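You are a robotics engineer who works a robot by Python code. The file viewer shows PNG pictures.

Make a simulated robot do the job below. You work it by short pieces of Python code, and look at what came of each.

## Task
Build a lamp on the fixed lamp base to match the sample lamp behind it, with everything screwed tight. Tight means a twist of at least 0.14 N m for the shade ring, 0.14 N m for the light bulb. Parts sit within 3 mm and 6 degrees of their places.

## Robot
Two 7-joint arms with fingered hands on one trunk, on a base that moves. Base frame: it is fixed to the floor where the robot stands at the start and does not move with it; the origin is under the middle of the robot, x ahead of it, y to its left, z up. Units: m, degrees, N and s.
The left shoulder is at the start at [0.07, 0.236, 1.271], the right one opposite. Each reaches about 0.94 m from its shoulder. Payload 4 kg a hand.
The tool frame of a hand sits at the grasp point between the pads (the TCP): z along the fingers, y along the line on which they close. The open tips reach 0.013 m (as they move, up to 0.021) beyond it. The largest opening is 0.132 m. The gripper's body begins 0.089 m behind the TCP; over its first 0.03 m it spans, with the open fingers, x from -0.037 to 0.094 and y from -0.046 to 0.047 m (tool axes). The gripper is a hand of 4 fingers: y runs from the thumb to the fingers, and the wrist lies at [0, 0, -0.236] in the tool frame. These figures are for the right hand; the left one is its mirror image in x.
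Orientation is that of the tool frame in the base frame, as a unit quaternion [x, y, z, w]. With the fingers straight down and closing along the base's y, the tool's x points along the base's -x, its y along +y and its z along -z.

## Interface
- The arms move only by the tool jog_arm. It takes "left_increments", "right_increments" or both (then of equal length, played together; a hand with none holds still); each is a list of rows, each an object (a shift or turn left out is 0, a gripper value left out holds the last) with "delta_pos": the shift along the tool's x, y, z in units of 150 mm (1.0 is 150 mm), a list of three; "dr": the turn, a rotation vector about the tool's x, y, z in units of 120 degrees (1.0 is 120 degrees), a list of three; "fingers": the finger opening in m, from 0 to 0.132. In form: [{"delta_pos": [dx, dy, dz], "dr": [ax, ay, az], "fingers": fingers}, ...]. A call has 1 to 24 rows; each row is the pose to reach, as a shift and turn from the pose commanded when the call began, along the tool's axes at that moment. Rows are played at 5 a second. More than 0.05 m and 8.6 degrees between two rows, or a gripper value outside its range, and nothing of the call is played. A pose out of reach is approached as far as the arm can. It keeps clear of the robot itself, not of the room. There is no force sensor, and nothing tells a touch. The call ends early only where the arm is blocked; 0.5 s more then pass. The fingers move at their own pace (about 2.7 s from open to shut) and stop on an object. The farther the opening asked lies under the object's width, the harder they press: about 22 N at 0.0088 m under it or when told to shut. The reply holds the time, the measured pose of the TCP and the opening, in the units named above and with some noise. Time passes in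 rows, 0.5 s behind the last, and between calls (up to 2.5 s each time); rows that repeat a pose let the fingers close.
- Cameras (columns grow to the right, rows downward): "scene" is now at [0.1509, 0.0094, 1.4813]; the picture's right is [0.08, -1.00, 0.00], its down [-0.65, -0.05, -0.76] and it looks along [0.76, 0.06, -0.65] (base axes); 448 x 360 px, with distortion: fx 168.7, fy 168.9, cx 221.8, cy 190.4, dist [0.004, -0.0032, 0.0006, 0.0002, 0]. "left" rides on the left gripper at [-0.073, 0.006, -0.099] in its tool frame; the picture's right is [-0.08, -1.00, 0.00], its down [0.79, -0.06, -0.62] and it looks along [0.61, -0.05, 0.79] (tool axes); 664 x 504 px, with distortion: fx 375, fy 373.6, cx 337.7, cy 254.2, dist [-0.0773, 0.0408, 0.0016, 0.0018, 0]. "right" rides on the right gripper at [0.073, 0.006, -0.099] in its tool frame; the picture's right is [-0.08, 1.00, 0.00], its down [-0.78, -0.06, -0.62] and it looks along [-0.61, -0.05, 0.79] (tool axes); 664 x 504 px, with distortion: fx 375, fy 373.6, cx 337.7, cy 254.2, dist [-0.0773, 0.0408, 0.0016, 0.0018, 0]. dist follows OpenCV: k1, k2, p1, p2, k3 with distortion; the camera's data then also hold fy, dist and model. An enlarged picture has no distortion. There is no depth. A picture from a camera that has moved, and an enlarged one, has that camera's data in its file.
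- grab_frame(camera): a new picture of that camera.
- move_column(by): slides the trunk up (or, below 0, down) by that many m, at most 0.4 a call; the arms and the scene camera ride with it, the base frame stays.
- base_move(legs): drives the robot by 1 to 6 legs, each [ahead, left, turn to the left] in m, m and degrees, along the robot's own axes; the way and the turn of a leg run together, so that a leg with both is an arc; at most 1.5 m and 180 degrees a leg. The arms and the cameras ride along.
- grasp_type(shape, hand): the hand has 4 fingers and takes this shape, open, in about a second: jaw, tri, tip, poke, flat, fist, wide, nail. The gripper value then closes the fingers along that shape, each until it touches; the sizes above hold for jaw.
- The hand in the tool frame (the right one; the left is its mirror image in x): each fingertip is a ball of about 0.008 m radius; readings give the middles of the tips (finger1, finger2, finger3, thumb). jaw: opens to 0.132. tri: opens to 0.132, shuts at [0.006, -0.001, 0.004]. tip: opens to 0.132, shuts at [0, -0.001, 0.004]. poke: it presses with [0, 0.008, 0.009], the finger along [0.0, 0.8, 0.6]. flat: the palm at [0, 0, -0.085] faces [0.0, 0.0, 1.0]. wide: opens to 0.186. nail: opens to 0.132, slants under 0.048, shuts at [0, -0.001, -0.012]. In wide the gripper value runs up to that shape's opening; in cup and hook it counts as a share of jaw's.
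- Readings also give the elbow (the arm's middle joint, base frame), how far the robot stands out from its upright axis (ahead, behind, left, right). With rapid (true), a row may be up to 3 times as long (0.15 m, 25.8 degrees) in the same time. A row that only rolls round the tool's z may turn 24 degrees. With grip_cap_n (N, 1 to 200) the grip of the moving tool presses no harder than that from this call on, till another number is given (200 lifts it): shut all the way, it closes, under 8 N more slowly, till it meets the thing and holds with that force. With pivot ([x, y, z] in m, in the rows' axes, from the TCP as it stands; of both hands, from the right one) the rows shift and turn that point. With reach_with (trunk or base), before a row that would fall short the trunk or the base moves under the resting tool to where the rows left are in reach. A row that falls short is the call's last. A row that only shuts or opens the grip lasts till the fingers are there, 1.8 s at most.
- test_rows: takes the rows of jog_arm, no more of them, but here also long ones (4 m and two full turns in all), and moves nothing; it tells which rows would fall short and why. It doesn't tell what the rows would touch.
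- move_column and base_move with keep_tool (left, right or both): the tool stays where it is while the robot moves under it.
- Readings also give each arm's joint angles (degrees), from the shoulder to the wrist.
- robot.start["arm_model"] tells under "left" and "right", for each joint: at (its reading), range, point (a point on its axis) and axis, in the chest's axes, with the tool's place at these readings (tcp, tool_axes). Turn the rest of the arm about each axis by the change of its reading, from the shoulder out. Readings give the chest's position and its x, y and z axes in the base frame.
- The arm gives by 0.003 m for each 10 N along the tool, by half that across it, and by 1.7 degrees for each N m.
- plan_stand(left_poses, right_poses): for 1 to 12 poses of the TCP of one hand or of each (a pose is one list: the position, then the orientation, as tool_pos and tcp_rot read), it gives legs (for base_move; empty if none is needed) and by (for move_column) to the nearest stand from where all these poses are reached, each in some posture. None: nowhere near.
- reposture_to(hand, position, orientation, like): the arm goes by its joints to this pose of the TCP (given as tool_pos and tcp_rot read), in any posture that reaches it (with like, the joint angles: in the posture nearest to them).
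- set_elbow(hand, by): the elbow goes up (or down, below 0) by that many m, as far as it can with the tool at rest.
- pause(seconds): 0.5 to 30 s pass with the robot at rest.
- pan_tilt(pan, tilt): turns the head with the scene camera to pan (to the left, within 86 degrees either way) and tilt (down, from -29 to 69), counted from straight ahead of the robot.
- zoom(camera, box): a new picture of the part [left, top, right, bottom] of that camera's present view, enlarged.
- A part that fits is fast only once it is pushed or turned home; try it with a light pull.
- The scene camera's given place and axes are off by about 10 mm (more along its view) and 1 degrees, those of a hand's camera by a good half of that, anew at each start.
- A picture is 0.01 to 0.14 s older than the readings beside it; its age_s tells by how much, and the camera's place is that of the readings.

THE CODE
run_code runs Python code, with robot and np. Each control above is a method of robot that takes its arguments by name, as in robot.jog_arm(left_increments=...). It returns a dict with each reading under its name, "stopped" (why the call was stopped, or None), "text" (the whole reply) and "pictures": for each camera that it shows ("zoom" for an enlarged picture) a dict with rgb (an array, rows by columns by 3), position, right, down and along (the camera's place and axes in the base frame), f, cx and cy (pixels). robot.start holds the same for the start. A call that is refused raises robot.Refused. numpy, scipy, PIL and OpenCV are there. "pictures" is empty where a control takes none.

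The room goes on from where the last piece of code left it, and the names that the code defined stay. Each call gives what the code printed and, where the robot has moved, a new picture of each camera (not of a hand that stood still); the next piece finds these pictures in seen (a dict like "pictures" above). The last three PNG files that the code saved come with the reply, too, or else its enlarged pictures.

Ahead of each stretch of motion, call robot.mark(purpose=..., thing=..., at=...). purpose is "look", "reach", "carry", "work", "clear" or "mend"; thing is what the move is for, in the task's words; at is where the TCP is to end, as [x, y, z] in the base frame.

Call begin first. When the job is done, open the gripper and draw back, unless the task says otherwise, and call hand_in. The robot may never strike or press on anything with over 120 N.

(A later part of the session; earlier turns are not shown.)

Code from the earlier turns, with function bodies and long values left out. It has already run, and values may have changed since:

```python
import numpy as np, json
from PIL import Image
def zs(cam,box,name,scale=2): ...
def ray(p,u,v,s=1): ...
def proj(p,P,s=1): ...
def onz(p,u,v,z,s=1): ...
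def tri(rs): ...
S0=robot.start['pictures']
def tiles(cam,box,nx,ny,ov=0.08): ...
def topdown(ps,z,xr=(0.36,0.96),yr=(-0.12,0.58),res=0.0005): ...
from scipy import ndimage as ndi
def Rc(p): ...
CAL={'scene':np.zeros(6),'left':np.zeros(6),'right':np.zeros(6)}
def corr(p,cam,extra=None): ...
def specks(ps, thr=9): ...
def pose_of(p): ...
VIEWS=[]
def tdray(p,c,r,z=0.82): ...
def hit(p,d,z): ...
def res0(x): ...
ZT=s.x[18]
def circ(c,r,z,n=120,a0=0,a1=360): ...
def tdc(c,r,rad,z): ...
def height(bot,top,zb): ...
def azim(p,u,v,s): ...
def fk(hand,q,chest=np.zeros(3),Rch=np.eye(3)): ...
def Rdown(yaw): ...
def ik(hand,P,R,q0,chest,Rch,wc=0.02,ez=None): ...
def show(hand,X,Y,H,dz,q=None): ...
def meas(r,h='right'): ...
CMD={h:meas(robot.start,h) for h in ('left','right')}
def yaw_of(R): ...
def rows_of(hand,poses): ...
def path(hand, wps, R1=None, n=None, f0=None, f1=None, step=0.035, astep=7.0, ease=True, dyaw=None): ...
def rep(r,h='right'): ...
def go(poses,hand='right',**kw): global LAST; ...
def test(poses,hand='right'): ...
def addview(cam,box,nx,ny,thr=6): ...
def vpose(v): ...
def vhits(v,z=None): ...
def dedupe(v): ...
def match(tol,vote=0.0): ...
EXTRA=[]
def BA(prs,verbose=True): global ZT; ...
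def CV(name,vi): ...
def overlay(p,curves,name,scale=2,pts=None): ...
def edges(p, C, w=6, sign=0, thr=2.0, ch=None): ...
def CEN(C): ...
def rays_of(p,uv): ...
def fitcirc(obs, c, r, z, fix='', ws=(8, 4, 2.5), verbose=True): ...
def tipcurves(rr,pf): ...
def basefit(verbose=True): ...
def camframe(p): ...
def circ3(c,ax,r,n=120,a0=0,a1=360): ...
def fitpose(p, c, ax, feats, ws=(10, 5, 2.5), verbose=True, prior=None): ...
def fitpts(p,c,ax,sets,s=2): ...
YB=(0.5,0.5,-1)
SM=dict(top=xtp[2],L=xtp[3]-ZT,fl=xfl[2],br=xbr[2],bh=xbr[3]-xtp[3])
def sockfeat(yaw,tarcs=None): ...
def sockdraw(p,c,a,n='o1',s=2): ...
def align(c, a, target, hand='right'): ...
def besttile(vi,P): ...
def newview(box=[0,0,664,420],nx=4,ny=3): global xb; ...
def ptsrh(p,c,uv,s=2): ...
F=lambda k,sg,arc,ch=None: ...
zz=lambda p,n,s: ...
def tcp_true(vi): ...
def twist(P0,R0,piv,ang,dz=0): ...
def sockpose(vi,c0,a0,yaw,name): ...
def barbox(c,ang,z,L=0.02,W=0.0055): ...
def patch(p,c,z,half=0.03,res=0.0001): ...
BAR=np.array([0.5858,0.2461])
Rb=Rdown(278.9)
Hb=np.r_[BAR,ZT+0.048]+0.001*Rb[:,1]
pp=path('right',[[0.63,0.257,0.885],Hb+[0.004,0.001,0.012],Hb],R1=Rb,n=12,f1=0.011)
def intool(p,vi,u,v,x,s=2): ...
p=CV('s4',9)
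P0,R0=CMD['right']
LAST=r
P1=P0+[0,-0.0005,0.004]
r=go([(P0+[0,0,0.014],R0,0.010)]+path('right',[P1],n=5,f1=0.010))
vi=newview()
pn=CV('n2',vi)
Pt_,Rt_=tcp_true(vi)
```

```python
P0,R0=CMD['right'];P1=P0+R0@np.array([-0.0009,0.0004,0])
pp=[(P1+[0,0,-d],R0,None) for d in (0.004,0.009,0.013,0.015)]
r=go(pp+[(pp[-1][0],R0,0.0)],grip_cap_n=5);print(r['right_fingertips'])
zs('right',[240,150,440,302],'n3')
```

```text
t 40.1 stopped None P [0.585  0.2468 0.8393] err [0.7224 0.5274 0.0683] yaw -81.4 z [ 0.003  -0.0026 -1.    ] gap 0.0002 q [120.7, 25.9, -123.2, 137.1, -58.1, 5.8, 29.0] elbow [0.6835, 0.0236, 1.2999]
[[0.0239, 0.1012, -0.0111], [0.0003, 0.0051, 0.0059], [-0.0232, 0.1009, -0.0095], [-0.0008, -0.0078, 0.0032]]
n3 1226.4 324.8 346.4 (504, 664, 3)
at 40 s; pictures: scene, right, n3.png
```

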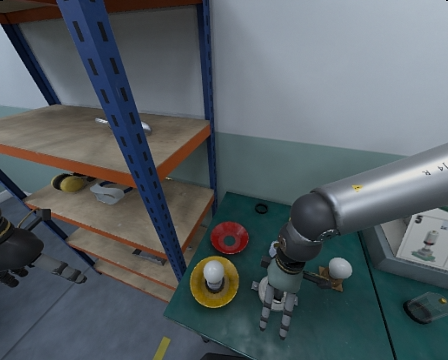

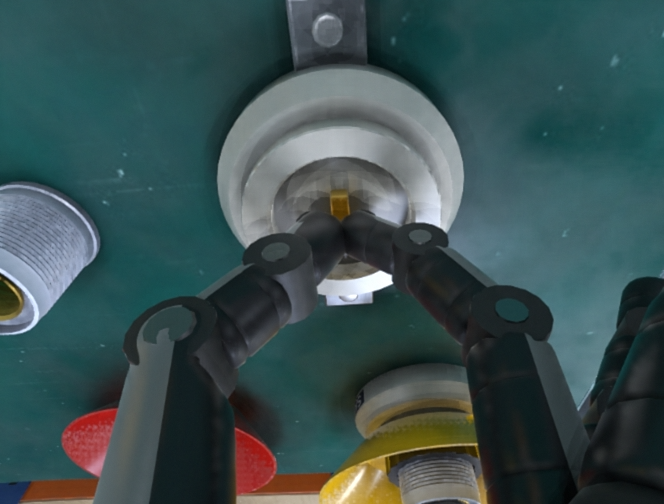

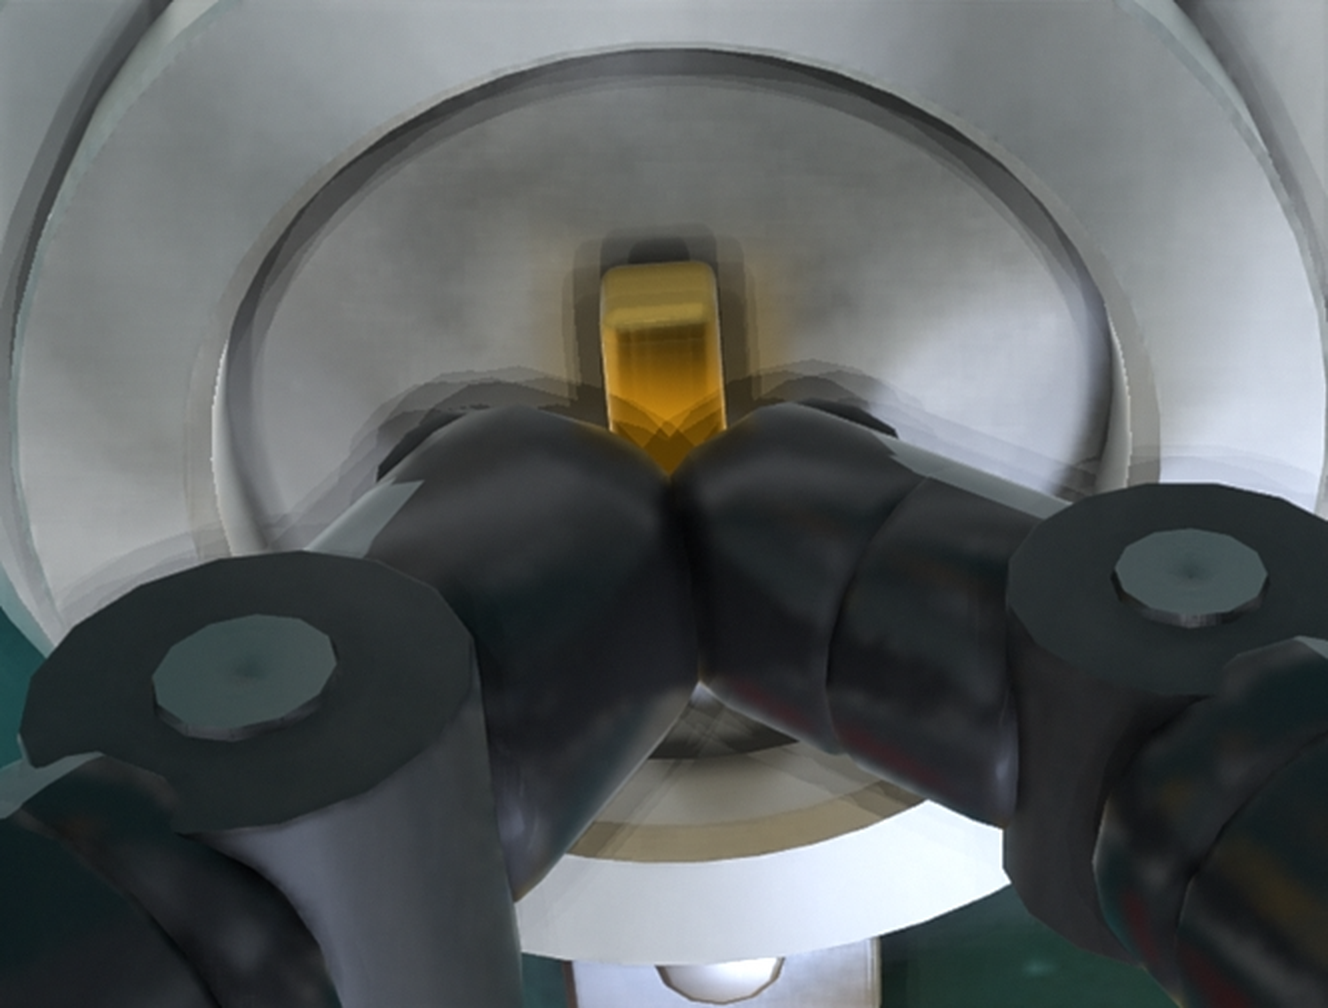

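```python
vi=newview()
for k in (18,19): print(k,tcp_true(k)[0])
# thumb-to-finger spread at two openings gives the tips' true distance from the camera
def tooldir(p,vi,u,v,s):
    Pt_,Rt_=tcp_true(vi);o,d=ray(p,u,v,s);return Rt_.T@(o-Pt_),Rt_.T@d
pfull=corr(dict(S0['right']),'right',VIEWS[2]['extra'])
for nm,p,k,pts,s,gap in [('open',pfull,2,[(155.5,250),(541,218)],1,0.132),('0.075',corr(dict(S0['right'],**VIEWS[6]['pose']),'right',VIEWS[6]['extra']),6,[(470,492),(916,455)],2,0.075),('0.010',CV('n2',18),18,[(619,625),(747,595)],2,0.010)]:
    (o,d1),(o,d2)=[tooldir(p,k,u,v,s) for u,v in pts]
    a=o+d1*(0.0045-o[2])/d1[2];b=o+d2*(0.0045-o[2])/d2[2];print(nm,a,b,'seen gap %.4f'%(b[1]-a[1]),'asked',gap)
```

```text
right 72 specks; view 19
view 19 extra [-0.12  0.31 -0.73 -0.3  -0.09  0.4 ] matches 231 ZT 0.8030 base [0.5859 0.2455] cal [-2.9  1.6  0.8 -5.7  7.7  6.9]
18 [0.5858 0.2454 0.8532]
19 [0.5856 0.246  0.8395]
open [-0.0031 -0.0662  0.0045] [-0.0008  0.0671  0.0045] seen gap 0.1334 asked 0.132
0.075 [-0.0037 -0.0375  0.0045] [-0.0024  0.0392  0.0045] seen gap 0.0767 asked 0.075
0.010 [-0.0042 -0.0045  0.0045] [-0.0021  0.0057  0.0045] seen gap 0.0103 asked 0.01
at 40 s; pictures: 305_zoom.png, 306_zoom.png, 307_zoom.png
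```

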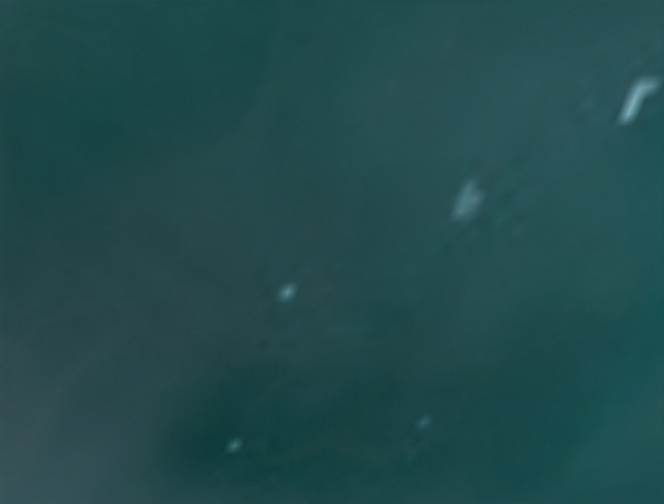

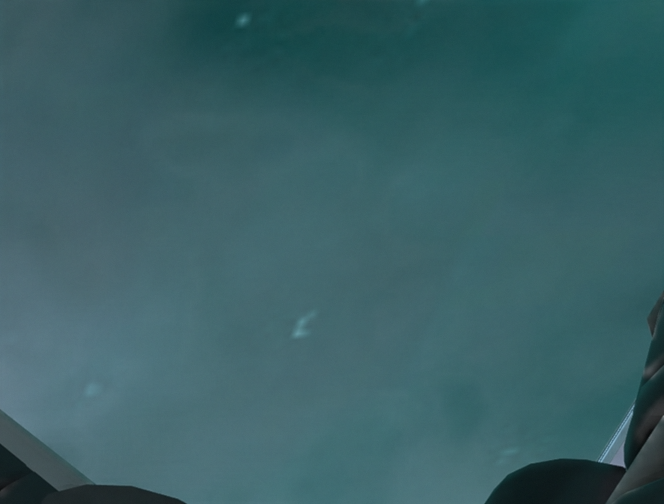

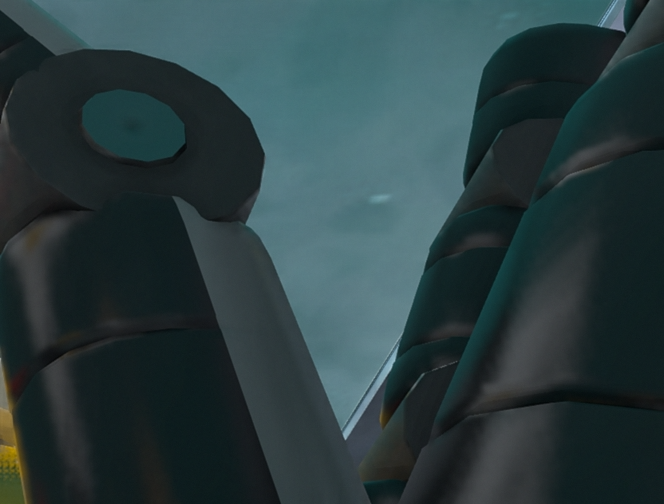

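```python
EXTRA[:]=[lambda: np.array([(CAL['right'][0]+0.0027)/0.0007,(ZT-0.8003)/0.0004])]
BA(match(0.0012),False);xb=basefit();print(CAL['right']*1000,ZT)
P0,R0=CMD['right']
robot.mark(purpose='mend',thing='brass piece in the lamp base (pinch was too high)',at=[float(x) for x in P0-[0,0,0.0048]])
r=go([(P0,R0,0.011),(P0-[0,0,0.0025],R0,0.011),(P0-[0,0,0.0048],R0,0.011),(P0-[0,0,0.0048],R0,0.011),(P0-[0,0,0.0048],R0,0.0)],grip_cap_n=5);print(r['right_fingertips'])
zs('right',[240,150,440,302],'n4')
```

```text
c [0.5859 0.2455] dia 0.0503 z 0.8300 (h 0.0296) n [129, 131, 140] med 0.06
[-2.9719 -0.0313  2.751  -5.7434  7.7074  6.8908] 0.8004284302185714
t 42.2 stopped None P [0.5842 0.248  0.8366] err [-0.0776  1.7274  2.1683] yaw -81.4 z [ 0.003  -0.0026 -1.    ] gap 0.0008 q [120.1, 25.7, -123.4, 136.9, -58.0, 5.1, 28.9] elbow [0.6845, 0.0258, 1.2997]
[[0.0231, 0.1006, -0.0086], [-0.0003, 0.0073, 0.0051], [-0.023, 0.1031, -0.0119], [-0.0003, -0.0108, 0.0028]]
n4 1226.4 324.8 346.4 (504, 664, 3)
at 42 s; pictures: scene, right, n4.png
```

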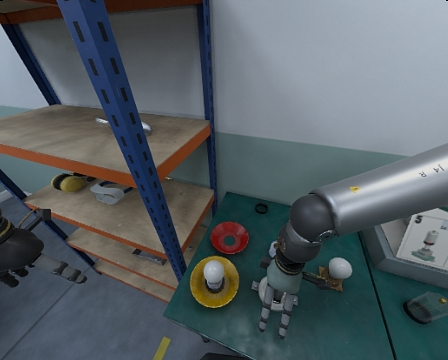

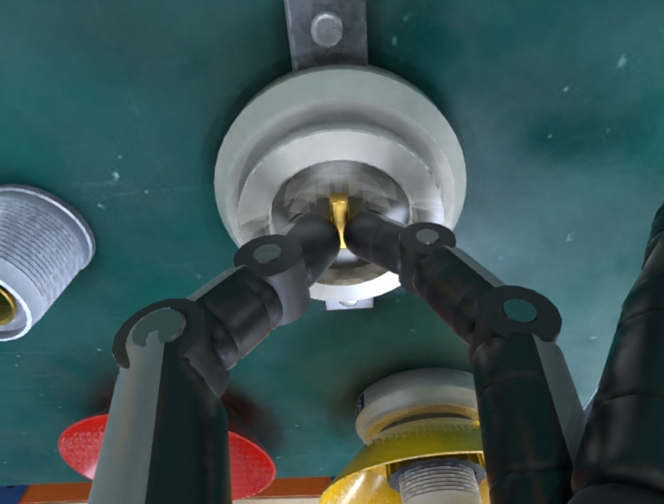

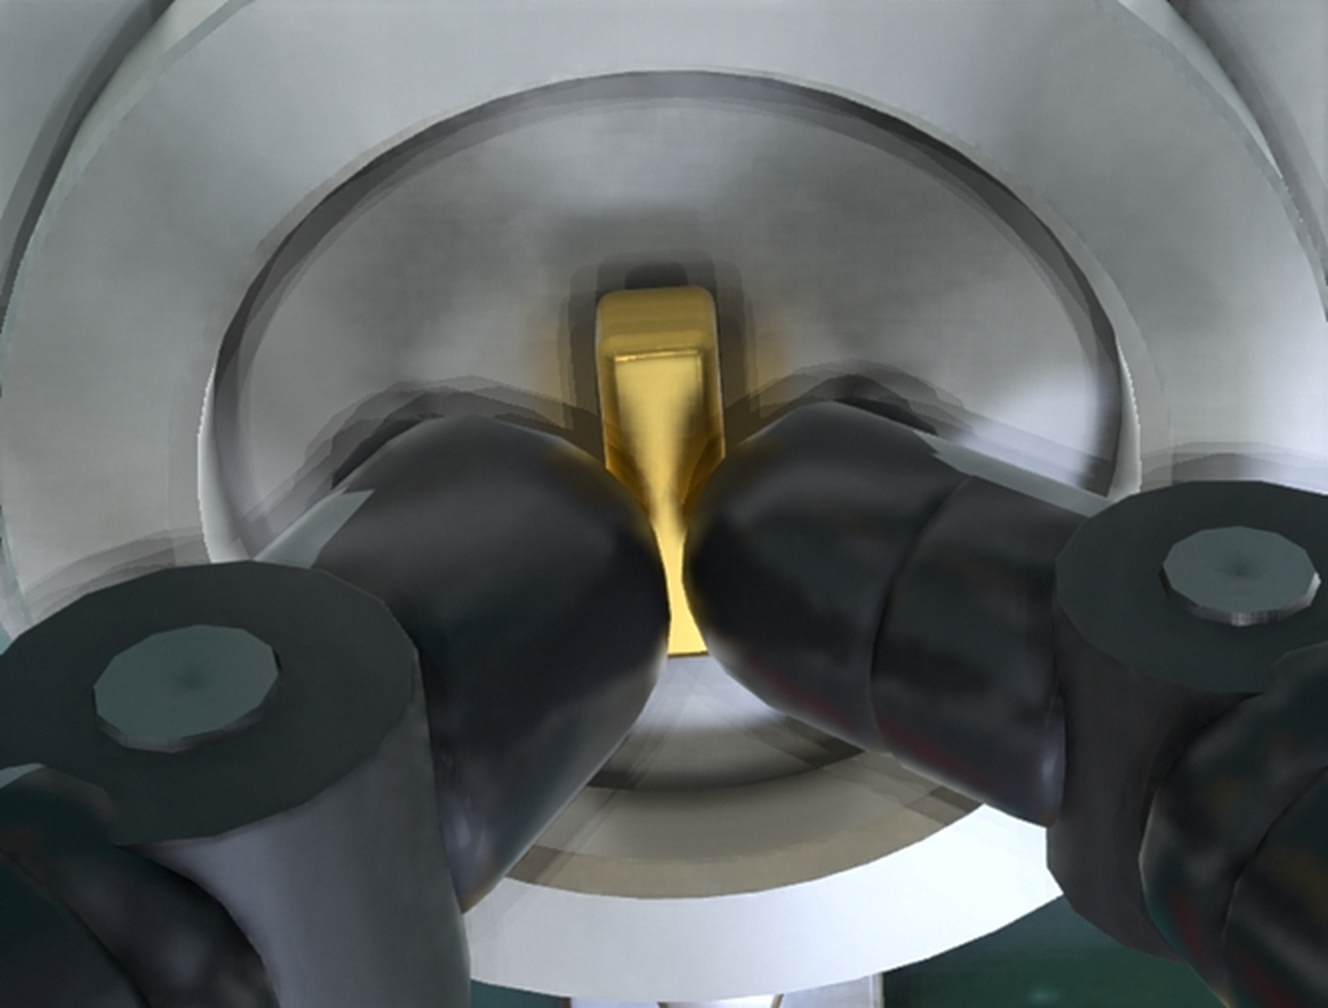

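```python
P0,R0=CMD['right']
robot.mark(purpose='carry',thing='brass piece in the lamp base',at=[float(x) for x in P0+[0,0,0.018]])
r=go([(P0+[0,0,d],R0,None) for d in (0.003,0.007,0.012,0.018)]);print(r['right_fingertips'])
zs('right',[240,130,440,282],'n5')
```

```text
t 43.5 stopped None P [0.5851 0.2461 0.8525] err [ 0.8224 -0.1726  0.0683] yaw -81.4 z [ 0.003  -0.0026 -1.    ] gap 0.0001 q [122.8, 26.6, -122.8, 137.7, -58.0, 7.9, 29.2] elbow [0.6748, 0.0179, 1.3103]
[[0.0227, 0.0916, -0.0028], [-0.0003, 0.0032, 0.003], [-0.0237, 0.087, -0.001], [-0.0003, -0.0077, 0.0019]]
n5 1223.1 325.0 413.0 (504, 664, 3)
at 43 s; pictures: scene, right, n5.png
```

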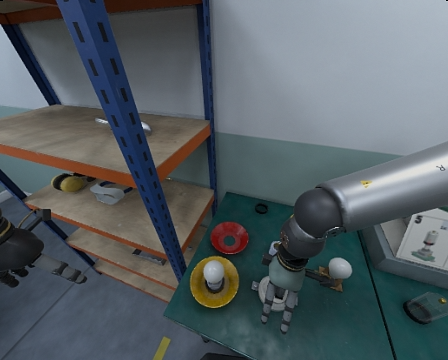

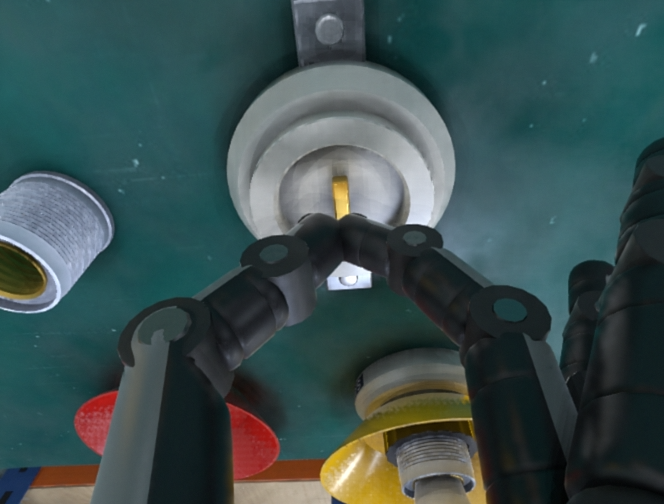

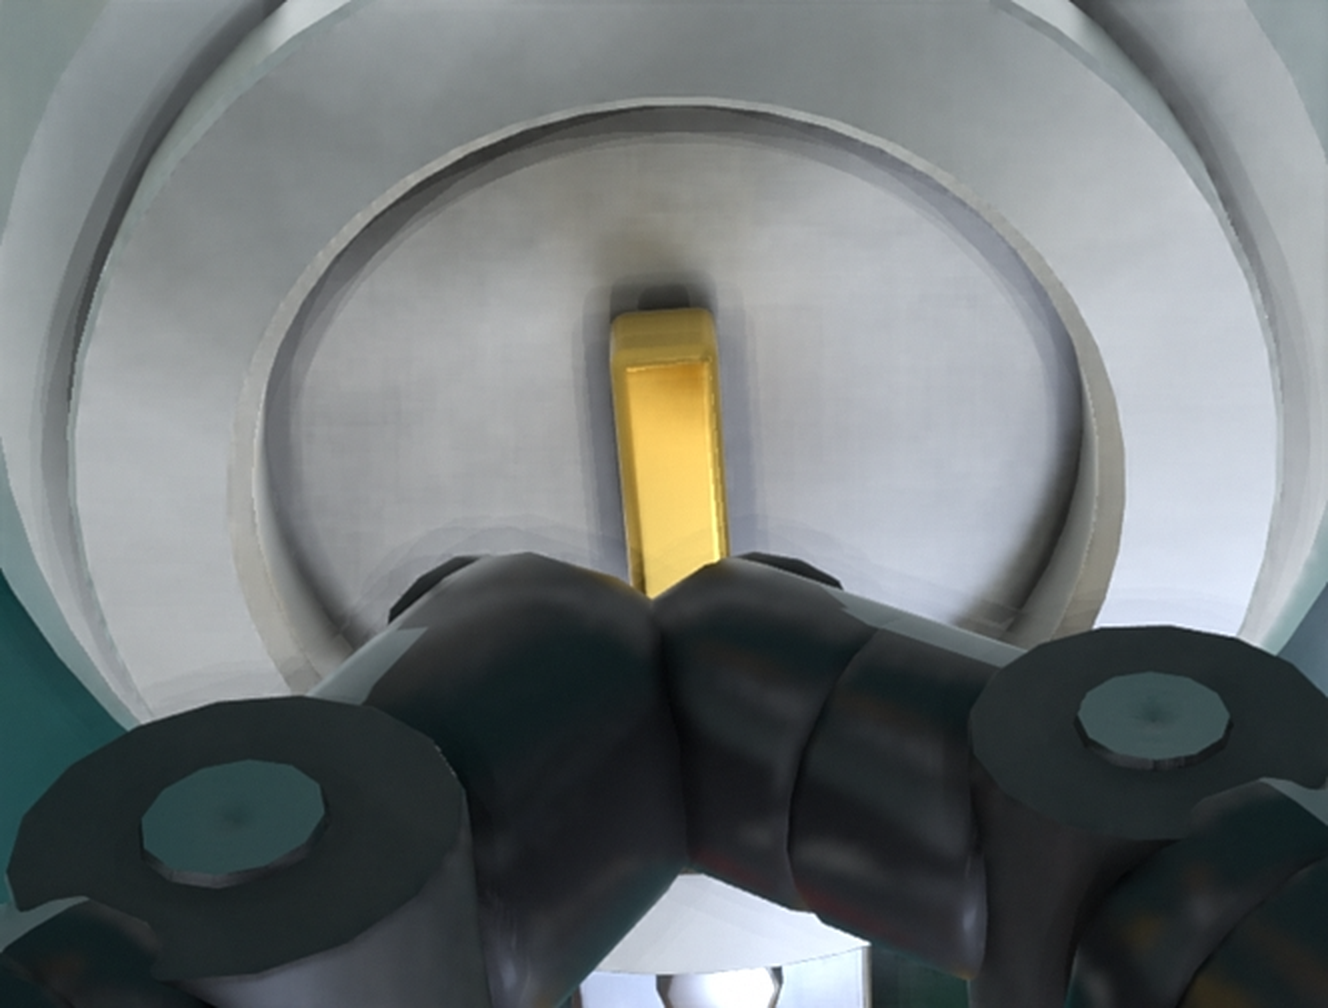

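```python
vi=newview();V_n5=vi
def barfit(p,arcs=None):
    c=np.array([0.5859,0.2455]);im=patch(p,c,ZT+0.0245,res=0.00005);y=im.astype(float)@np.array(YB);y=ndi.gaussian_filter(y,2)
    return im
outs=[]
for nm,k in [('n1',17),('n2',18),('n5',vi)]:
    p=CV(nm,k)
    print(nm,end=' ');xc_=fitcirc([(p,-1,[(230,330)]),(p,1,[(0,30),(170,200)])],xb,0.0251,xb[3],fix='zr',ws=(5,3))
    im=patch(p,np.array([0.5859,0.2455]),ZT+0.0245,half=0.015,res=0.00005);outs.append(im)
    y=ndi.gaussian_filter(im.astype(float)@np.array(YB),2);thr=12
    rows=[]
    for col in range(330,450,10):
        idx=np.nonzero(y[:,col]>thr)[0];rows.append((col,idx.min(),idx.max()))
    rows=np.array(rows);mid=(rows[:,1]+rows[:,2])/2;k_=np.polyfit(rows[:,0]-300,mid,1)
    idx=np.nonzero(y[int(np.polyval(k_,200))]>thr)[0]
    print('  bar x mm %.2f ang %.2f width %.2f end y %.2f'%((300-k_[1])*0.05,np.degrees(np.arctan(k_[0])),(rows[:,2]-rows[:,1]).mean()*0.05,(300-idx.max())*0.05))
Image.fromarray(np.hstack(outs)).resize((1350,450)).save('o1.png')
```

```text
right 103 specks; view 20
view 20 extra [-0.8  -0.55  0.47 -1.02  0.79 -0.41] matches 253 ZT 0.8004 base [0.5858 0.2454] cal [-3.  -0.2  2.7 -5.9  7.7  6.9]
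n1 c [0.5857 0.2456] dia 0.0502 z 0.8300 (h 0.0296) n [34, 24] med 0.04
  bar x mm -0.09 ang -8.67 width 6.29 end y -10.80
n2 c [0.5857 0.2456] dia 0.0502 z 0.8300 (h 0.0296) n [29, 18] med 0.04
  bar x mm -0.06 ang -8.67 width 6.38 end y -10.80
n5 c [0.5857 0.2456] dia 0.0502 z 0.8300 (h 0.0296) n [36, 23] med 0.05
  bar x mm -0.09 ang -8.51 width 6.30 end y -14.45
at 43 s; pictures: o1.png
```

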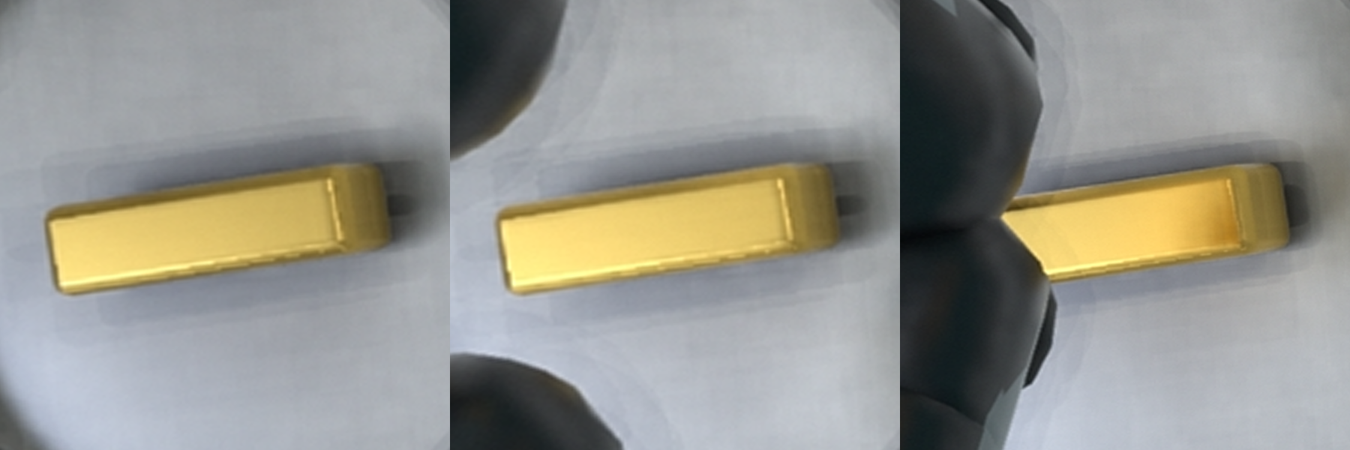

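```python
p9=CV('s9',16);g=onz(p9,624,640,ZT+0.0425,2)
xs9=fitcirc([(p9,-1,None,YB)],g,0.0151,ZT+0.0425,fix='z',ws=(8,4,2))
Pt_,Rt_=tcp_true(20);print(Pt_,CMD['right'][0])
CMD['right']=(CMD['right'][0]+[0.0009,-0.0002,0.0],CMD['right'][1])
Rg=Rdown(330);G=np.array([xs9[0],xs9[1],ZT+0.034])+0.001*Rg[:,1]
P0=CMD['right'][0]
pp=path('right',[P0+[0.01,0.002,0.022],P0+[0.07,0.016,0.04],G+[0,0,0.05]],R1=Rg,n=10,f1=0.10)
print(test(pp))
robot.mark(purpose='reach',thing='lamp socket',at=[float(x) for x in G])
r=go(pp,grip_cap_n=10)
r=robot.grasp_type(shape='jaw',hand='right');LAST=r
vi=newview();zs('right',[250,110,420,245],'s11');p=CV('s11',vi)
xs9=fitcirc([(CV('s9',16),-1,None,YB),(p,-1,None,YB)],xs9,0.0151,ZT+0.0425,ws=(8,4,2));Pt_,Rt_=tcp_true(vi);print(Pt_,CMD['right'][0])
```

```text
c [0.7149 0.2746] dia 0.0301 z 0.8429 (h 0.0425) n [144] med 0.03
[0.5859 0.2449 0.8521] [0.5843 0.2463 0.8524]
every row is in reach
right fingertips at the last pose, as now bent (base frame): [[0.687, 0.183, 0.888], [0.711, 0.272, 0.881], [0.649, 0.211, 0.886], [0.717, 0.281, 0.883]]
t 46.0 stopped None P [0.7138 0.275  0.8863] err [-0.6497  1.2873  1.8778] yaw -30.1 z [-0.0014  0.0025 -1.    ] gap 0.0999 q [124.8, 27.5, -127.3, 114.4, -59.7, 19.9, -44.6] elbow [0.6724, 0.0119, 1.3155]
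right 66 specks; view 21
view 21 extra [-0.9  -0.1   0.04 -0.49 -1.46  0.42] matches 220 ZT 0.8004 base [0.5858 0.2452] cal [-3.2 -0.3  2.6 -5.8  7.4  7.1]
s11 1370.4 342.8 538.0 (504, 664, 3)
c [0.7152 0.2745] dia 0.0302 z 0.8423 (h 0.0419) n [144, 144] med 0.03
[0.7145 0.2738 0.8848] [0.7144 0.2737 0.8844]
at 47 s; pictures: scene, right, s11.png
```

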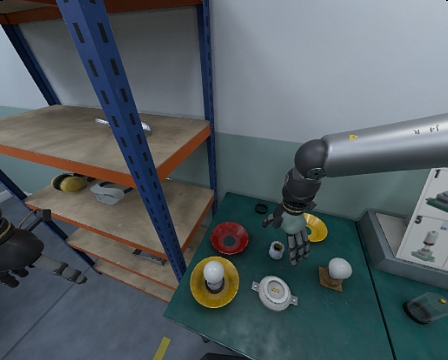

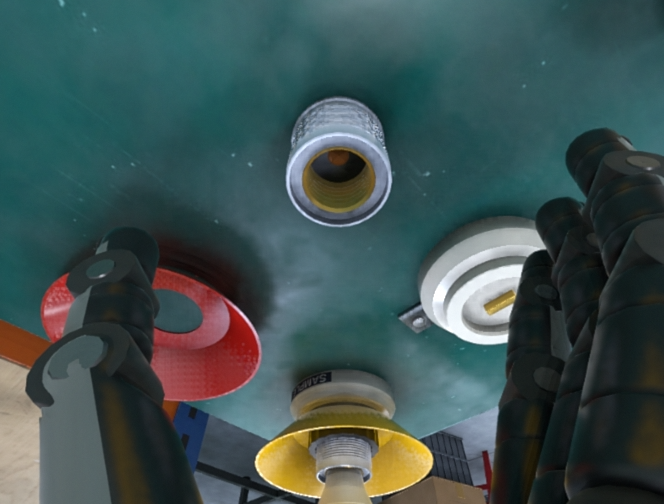

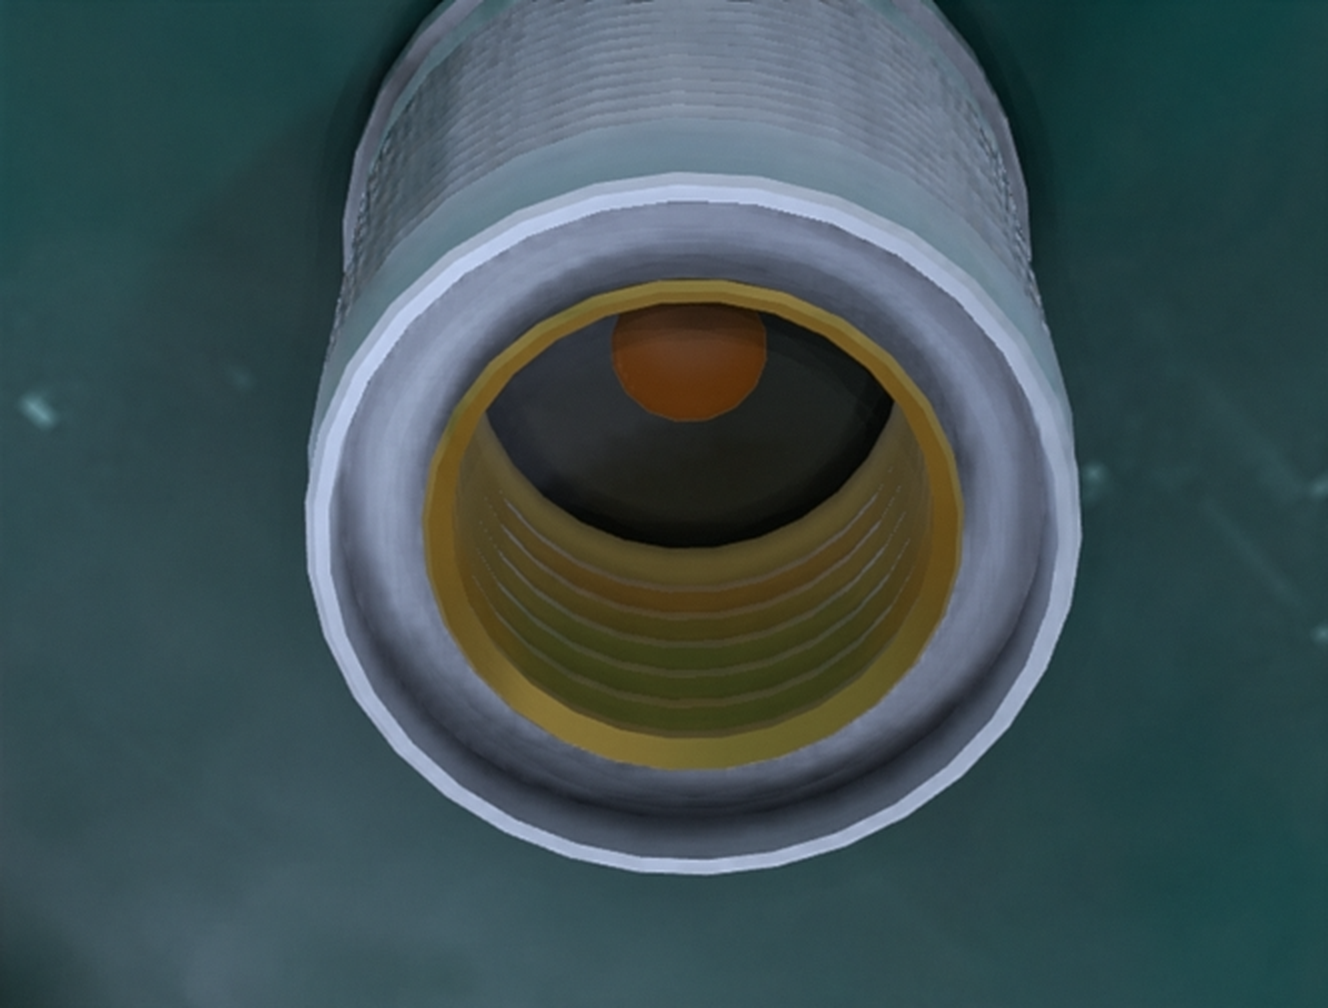

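```python
zs('right',[275,80,405,180],'s12');zs('right',[385,205,565,355],'b4');zs('right',[245,355,445,504],'sam4')
```

```text
s12 1824.6 321.6 867.9 (504, 664, 3)
b4 1227.8 -126.3 166.0 (504, 664, 3)
sam4 1210.9 309.2 -328.0 (504, 664, 3)
at 47 s; pictures: s12.png, b4.png, sam4.png
```

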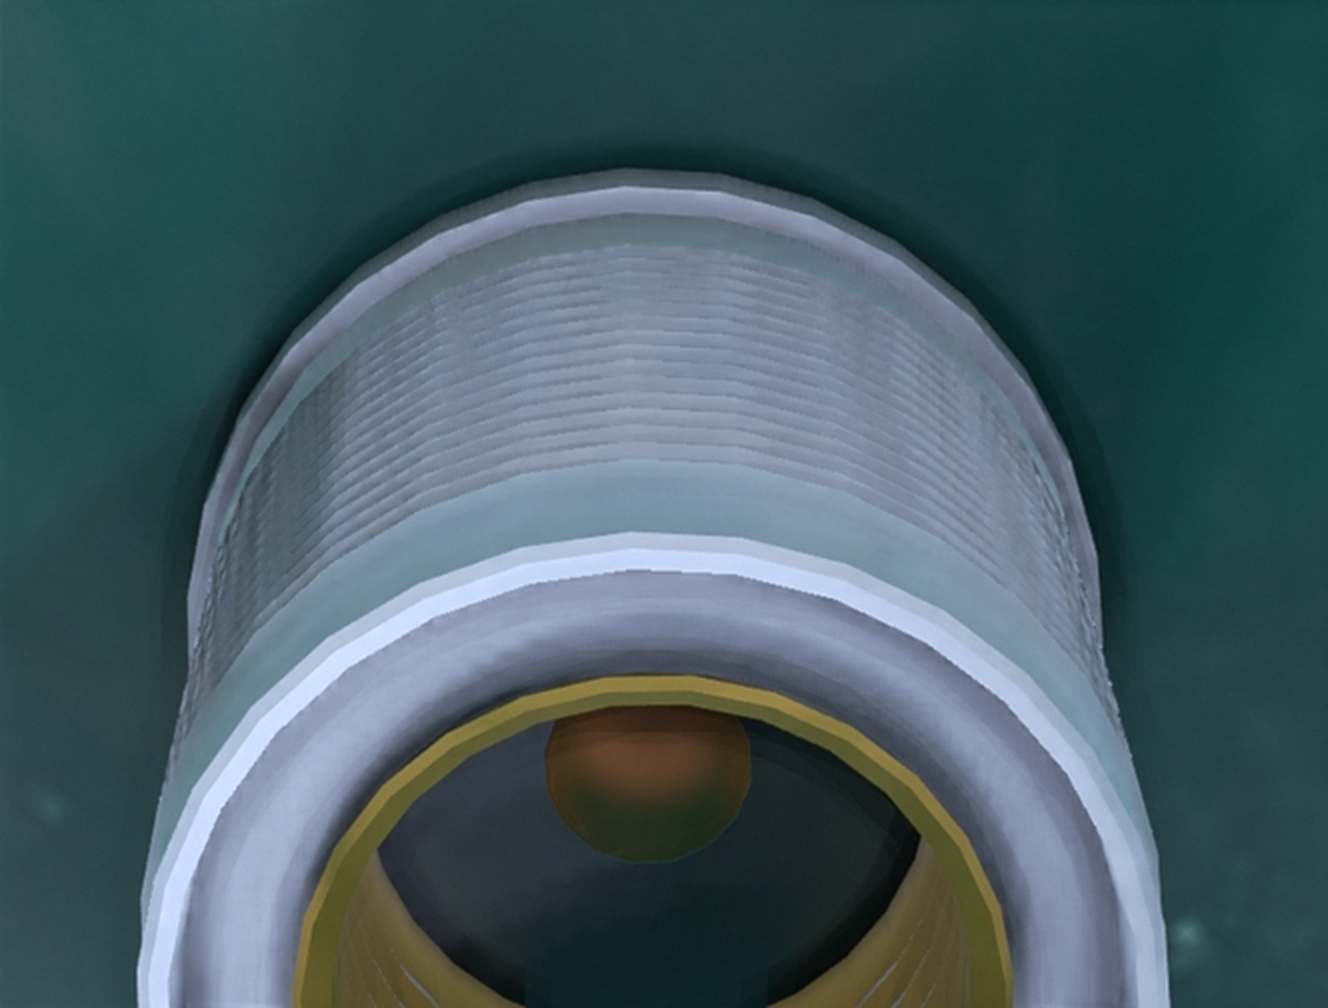

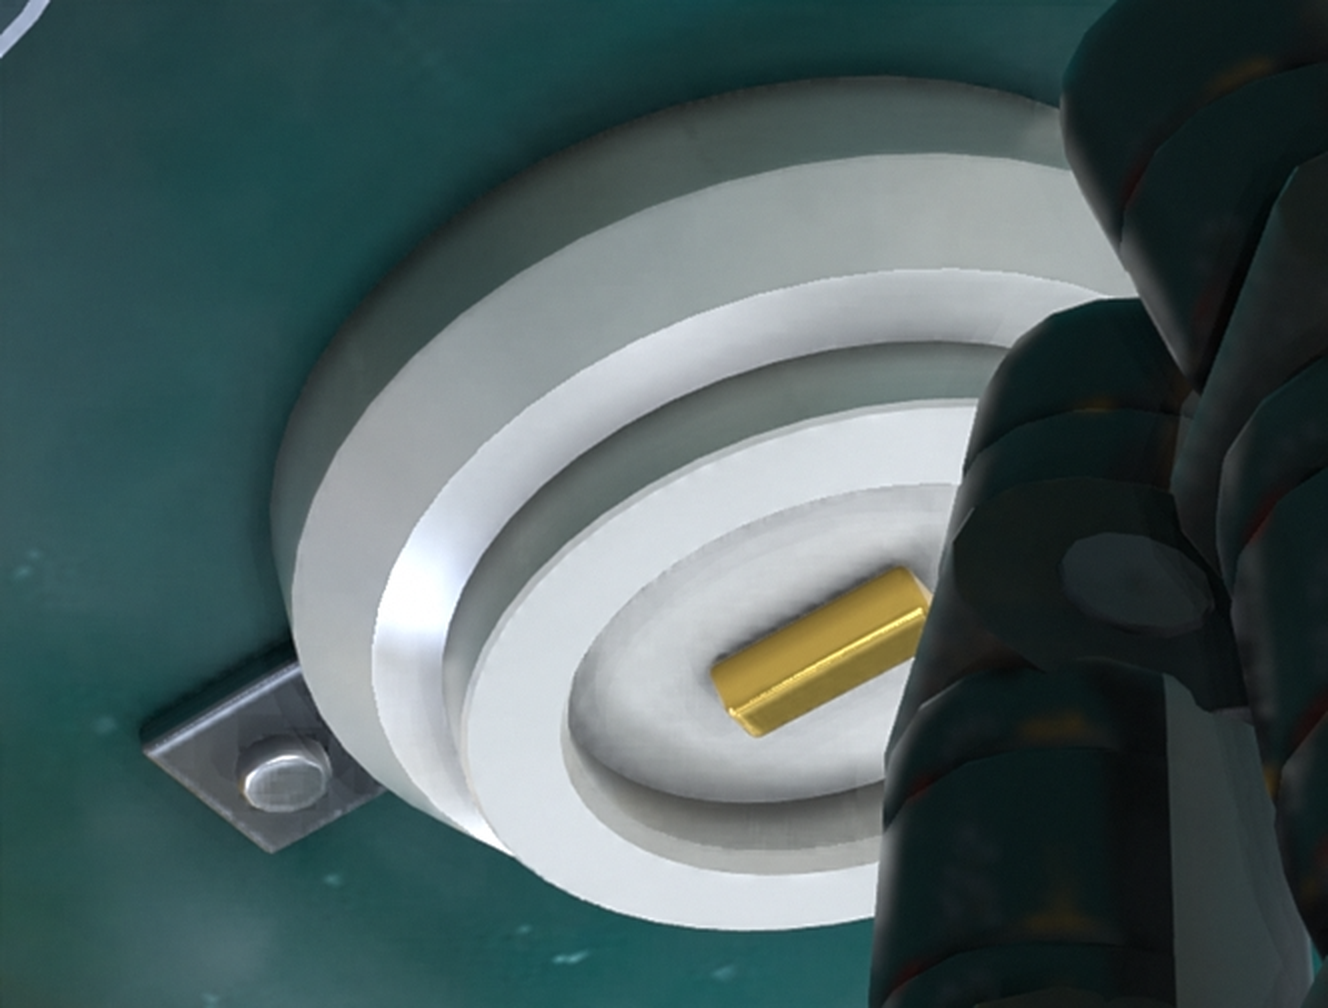

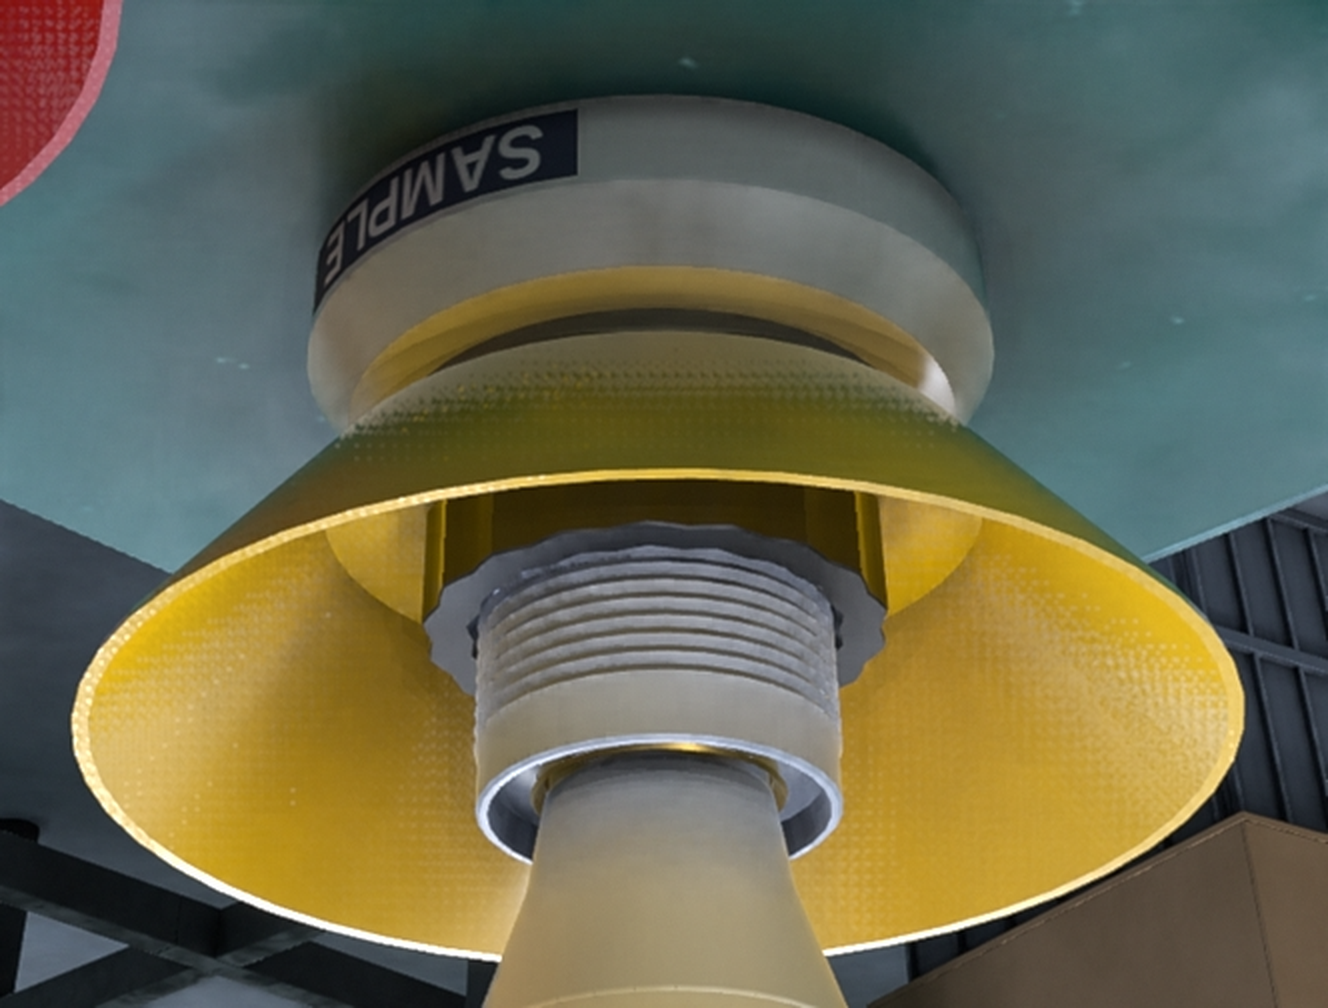

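```python
G=np.array([xs9[0],xs9[1],ZT+0.033])+0.001*Rg[:,1]+[-0.0001,-0.0002,-0.0004]
pp=path('right',[G],R1=Rg,n=8,f1=0.056)+[(G,Rg,0.0)]
r=go(pp,grip_cap_n=10);print(r['right_fingertips'])
H=np.r_[xb[:2],G[2]+0.0296+0.005]+0.001*Rg[:,1]
pp=path('right',[G+[-0.003,0,0.022],G+[-0.04,-0.01,0.045],H+[0.03,0.007,0.012],H],n=10)
robot.mark(purpose='carry',thing='lamp socket',at=[float(x) for x in H-[0,0,0.013]])
r=go(pp);print(r['right_fingertips'])
vi=newview();Pt_,Rt_=tcp_true(vi);print(Pt_)
def sockpose(vi,c0,a0,yaw,name,ws=(20,10,5,2),fl=True):
    zs('right',[220,70,470,315],name);p=CV(name,vi)
    c,a=fitpose(p,c0,a0,[F('brass',-1,[(0,360)],YB),F('top far',-1,[(yaw-200,yaw-105)])],ws=ws,verbose=False)
    if fl: c,a=fitpose(p,c,a,[F('brass',-1,[(0,360)],YB),F('top far',-1,[(yaw-200,yaw-105)]),F('flange bottom',0,[(yaw-45,yaw+70)])],ws=(8,4,2))
    overlay(p,[circ3(c+SM[k][1]*a,a,SM[k][0]) for k in ['flange bottom','top far','brass']]+[circ(xb,xb[2],xb[3])],'o1')
    print('foot offset',(c[:2]-xb[:2])*1000,'h %.4f'%(c[2]-ZT),'axis',a);return c,a
cS,aS=sockpose(vi,Pt_+Rt_@np.array([0,-0.001,0.033]),np.array([0,0,1.]),330,'s13')
```

```text
t 50.2 stopped None P [0.7132 0.274  0.8336] err [-1.3535  0.6108  0.5747] yaw -30.3 z [ 0.001   0.0039 -1.    ] gap 0.0362 q [116.6, 28.0, -126.2, 113.1, -60.0, 12.7, -45.6] elbow [0.6925, 0.0178, 1.2781]
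[[0.023, 0.0201, 0.005], [0.0006, 0.0282, 0.0054], [-0.023, 0.0197, 0.0046], [0.0002, -0.0326, 0.0035]]
t 52.5 stopped None P [0.5837 0.2441 0.8662] err [-1.593  -0.2105 -1.4253] yaw -30.3 z [ 0.001   0.0039 -1.    ] gap 0.0316 q [121.4, 29.5, -117.8, 138.5, -62.5, 9.6, -22.0] elbow [0.6803, 0.0023, 1.3036]
[[0.0234, 0.0174, 0.0055], [-0.0003, 0.0268, 0.0053], [-0.0222, 0.0112, 0.0047], [-0.0001, -0.0305, 0.0038]]
right 68 specks; view 22
view 22 extra [-1.05 -0.14 -0.35  0.03  0.28  0.2 ] matches 161 ZT 0.8004 base [0.5857 0.245 ] cal [-3.3 -0.5  2.5 -5.9  7.4  7.2]
[0.5844 0.2435 0.8665]
s13 751.9 317.5 380.8 (504, 664, 3)
c [0.589  0.2462 0.8307] axis [-0.0885 -0.0708  0.9936] tilt 6.5 n [142, 38, 34] med 0.06
foot offset [3.282 1.255] h 0.0302 axis [-0.0885 -0.0708  0.9936]
at 53 s; pictures: scene, right, s13.png, o1.png
```

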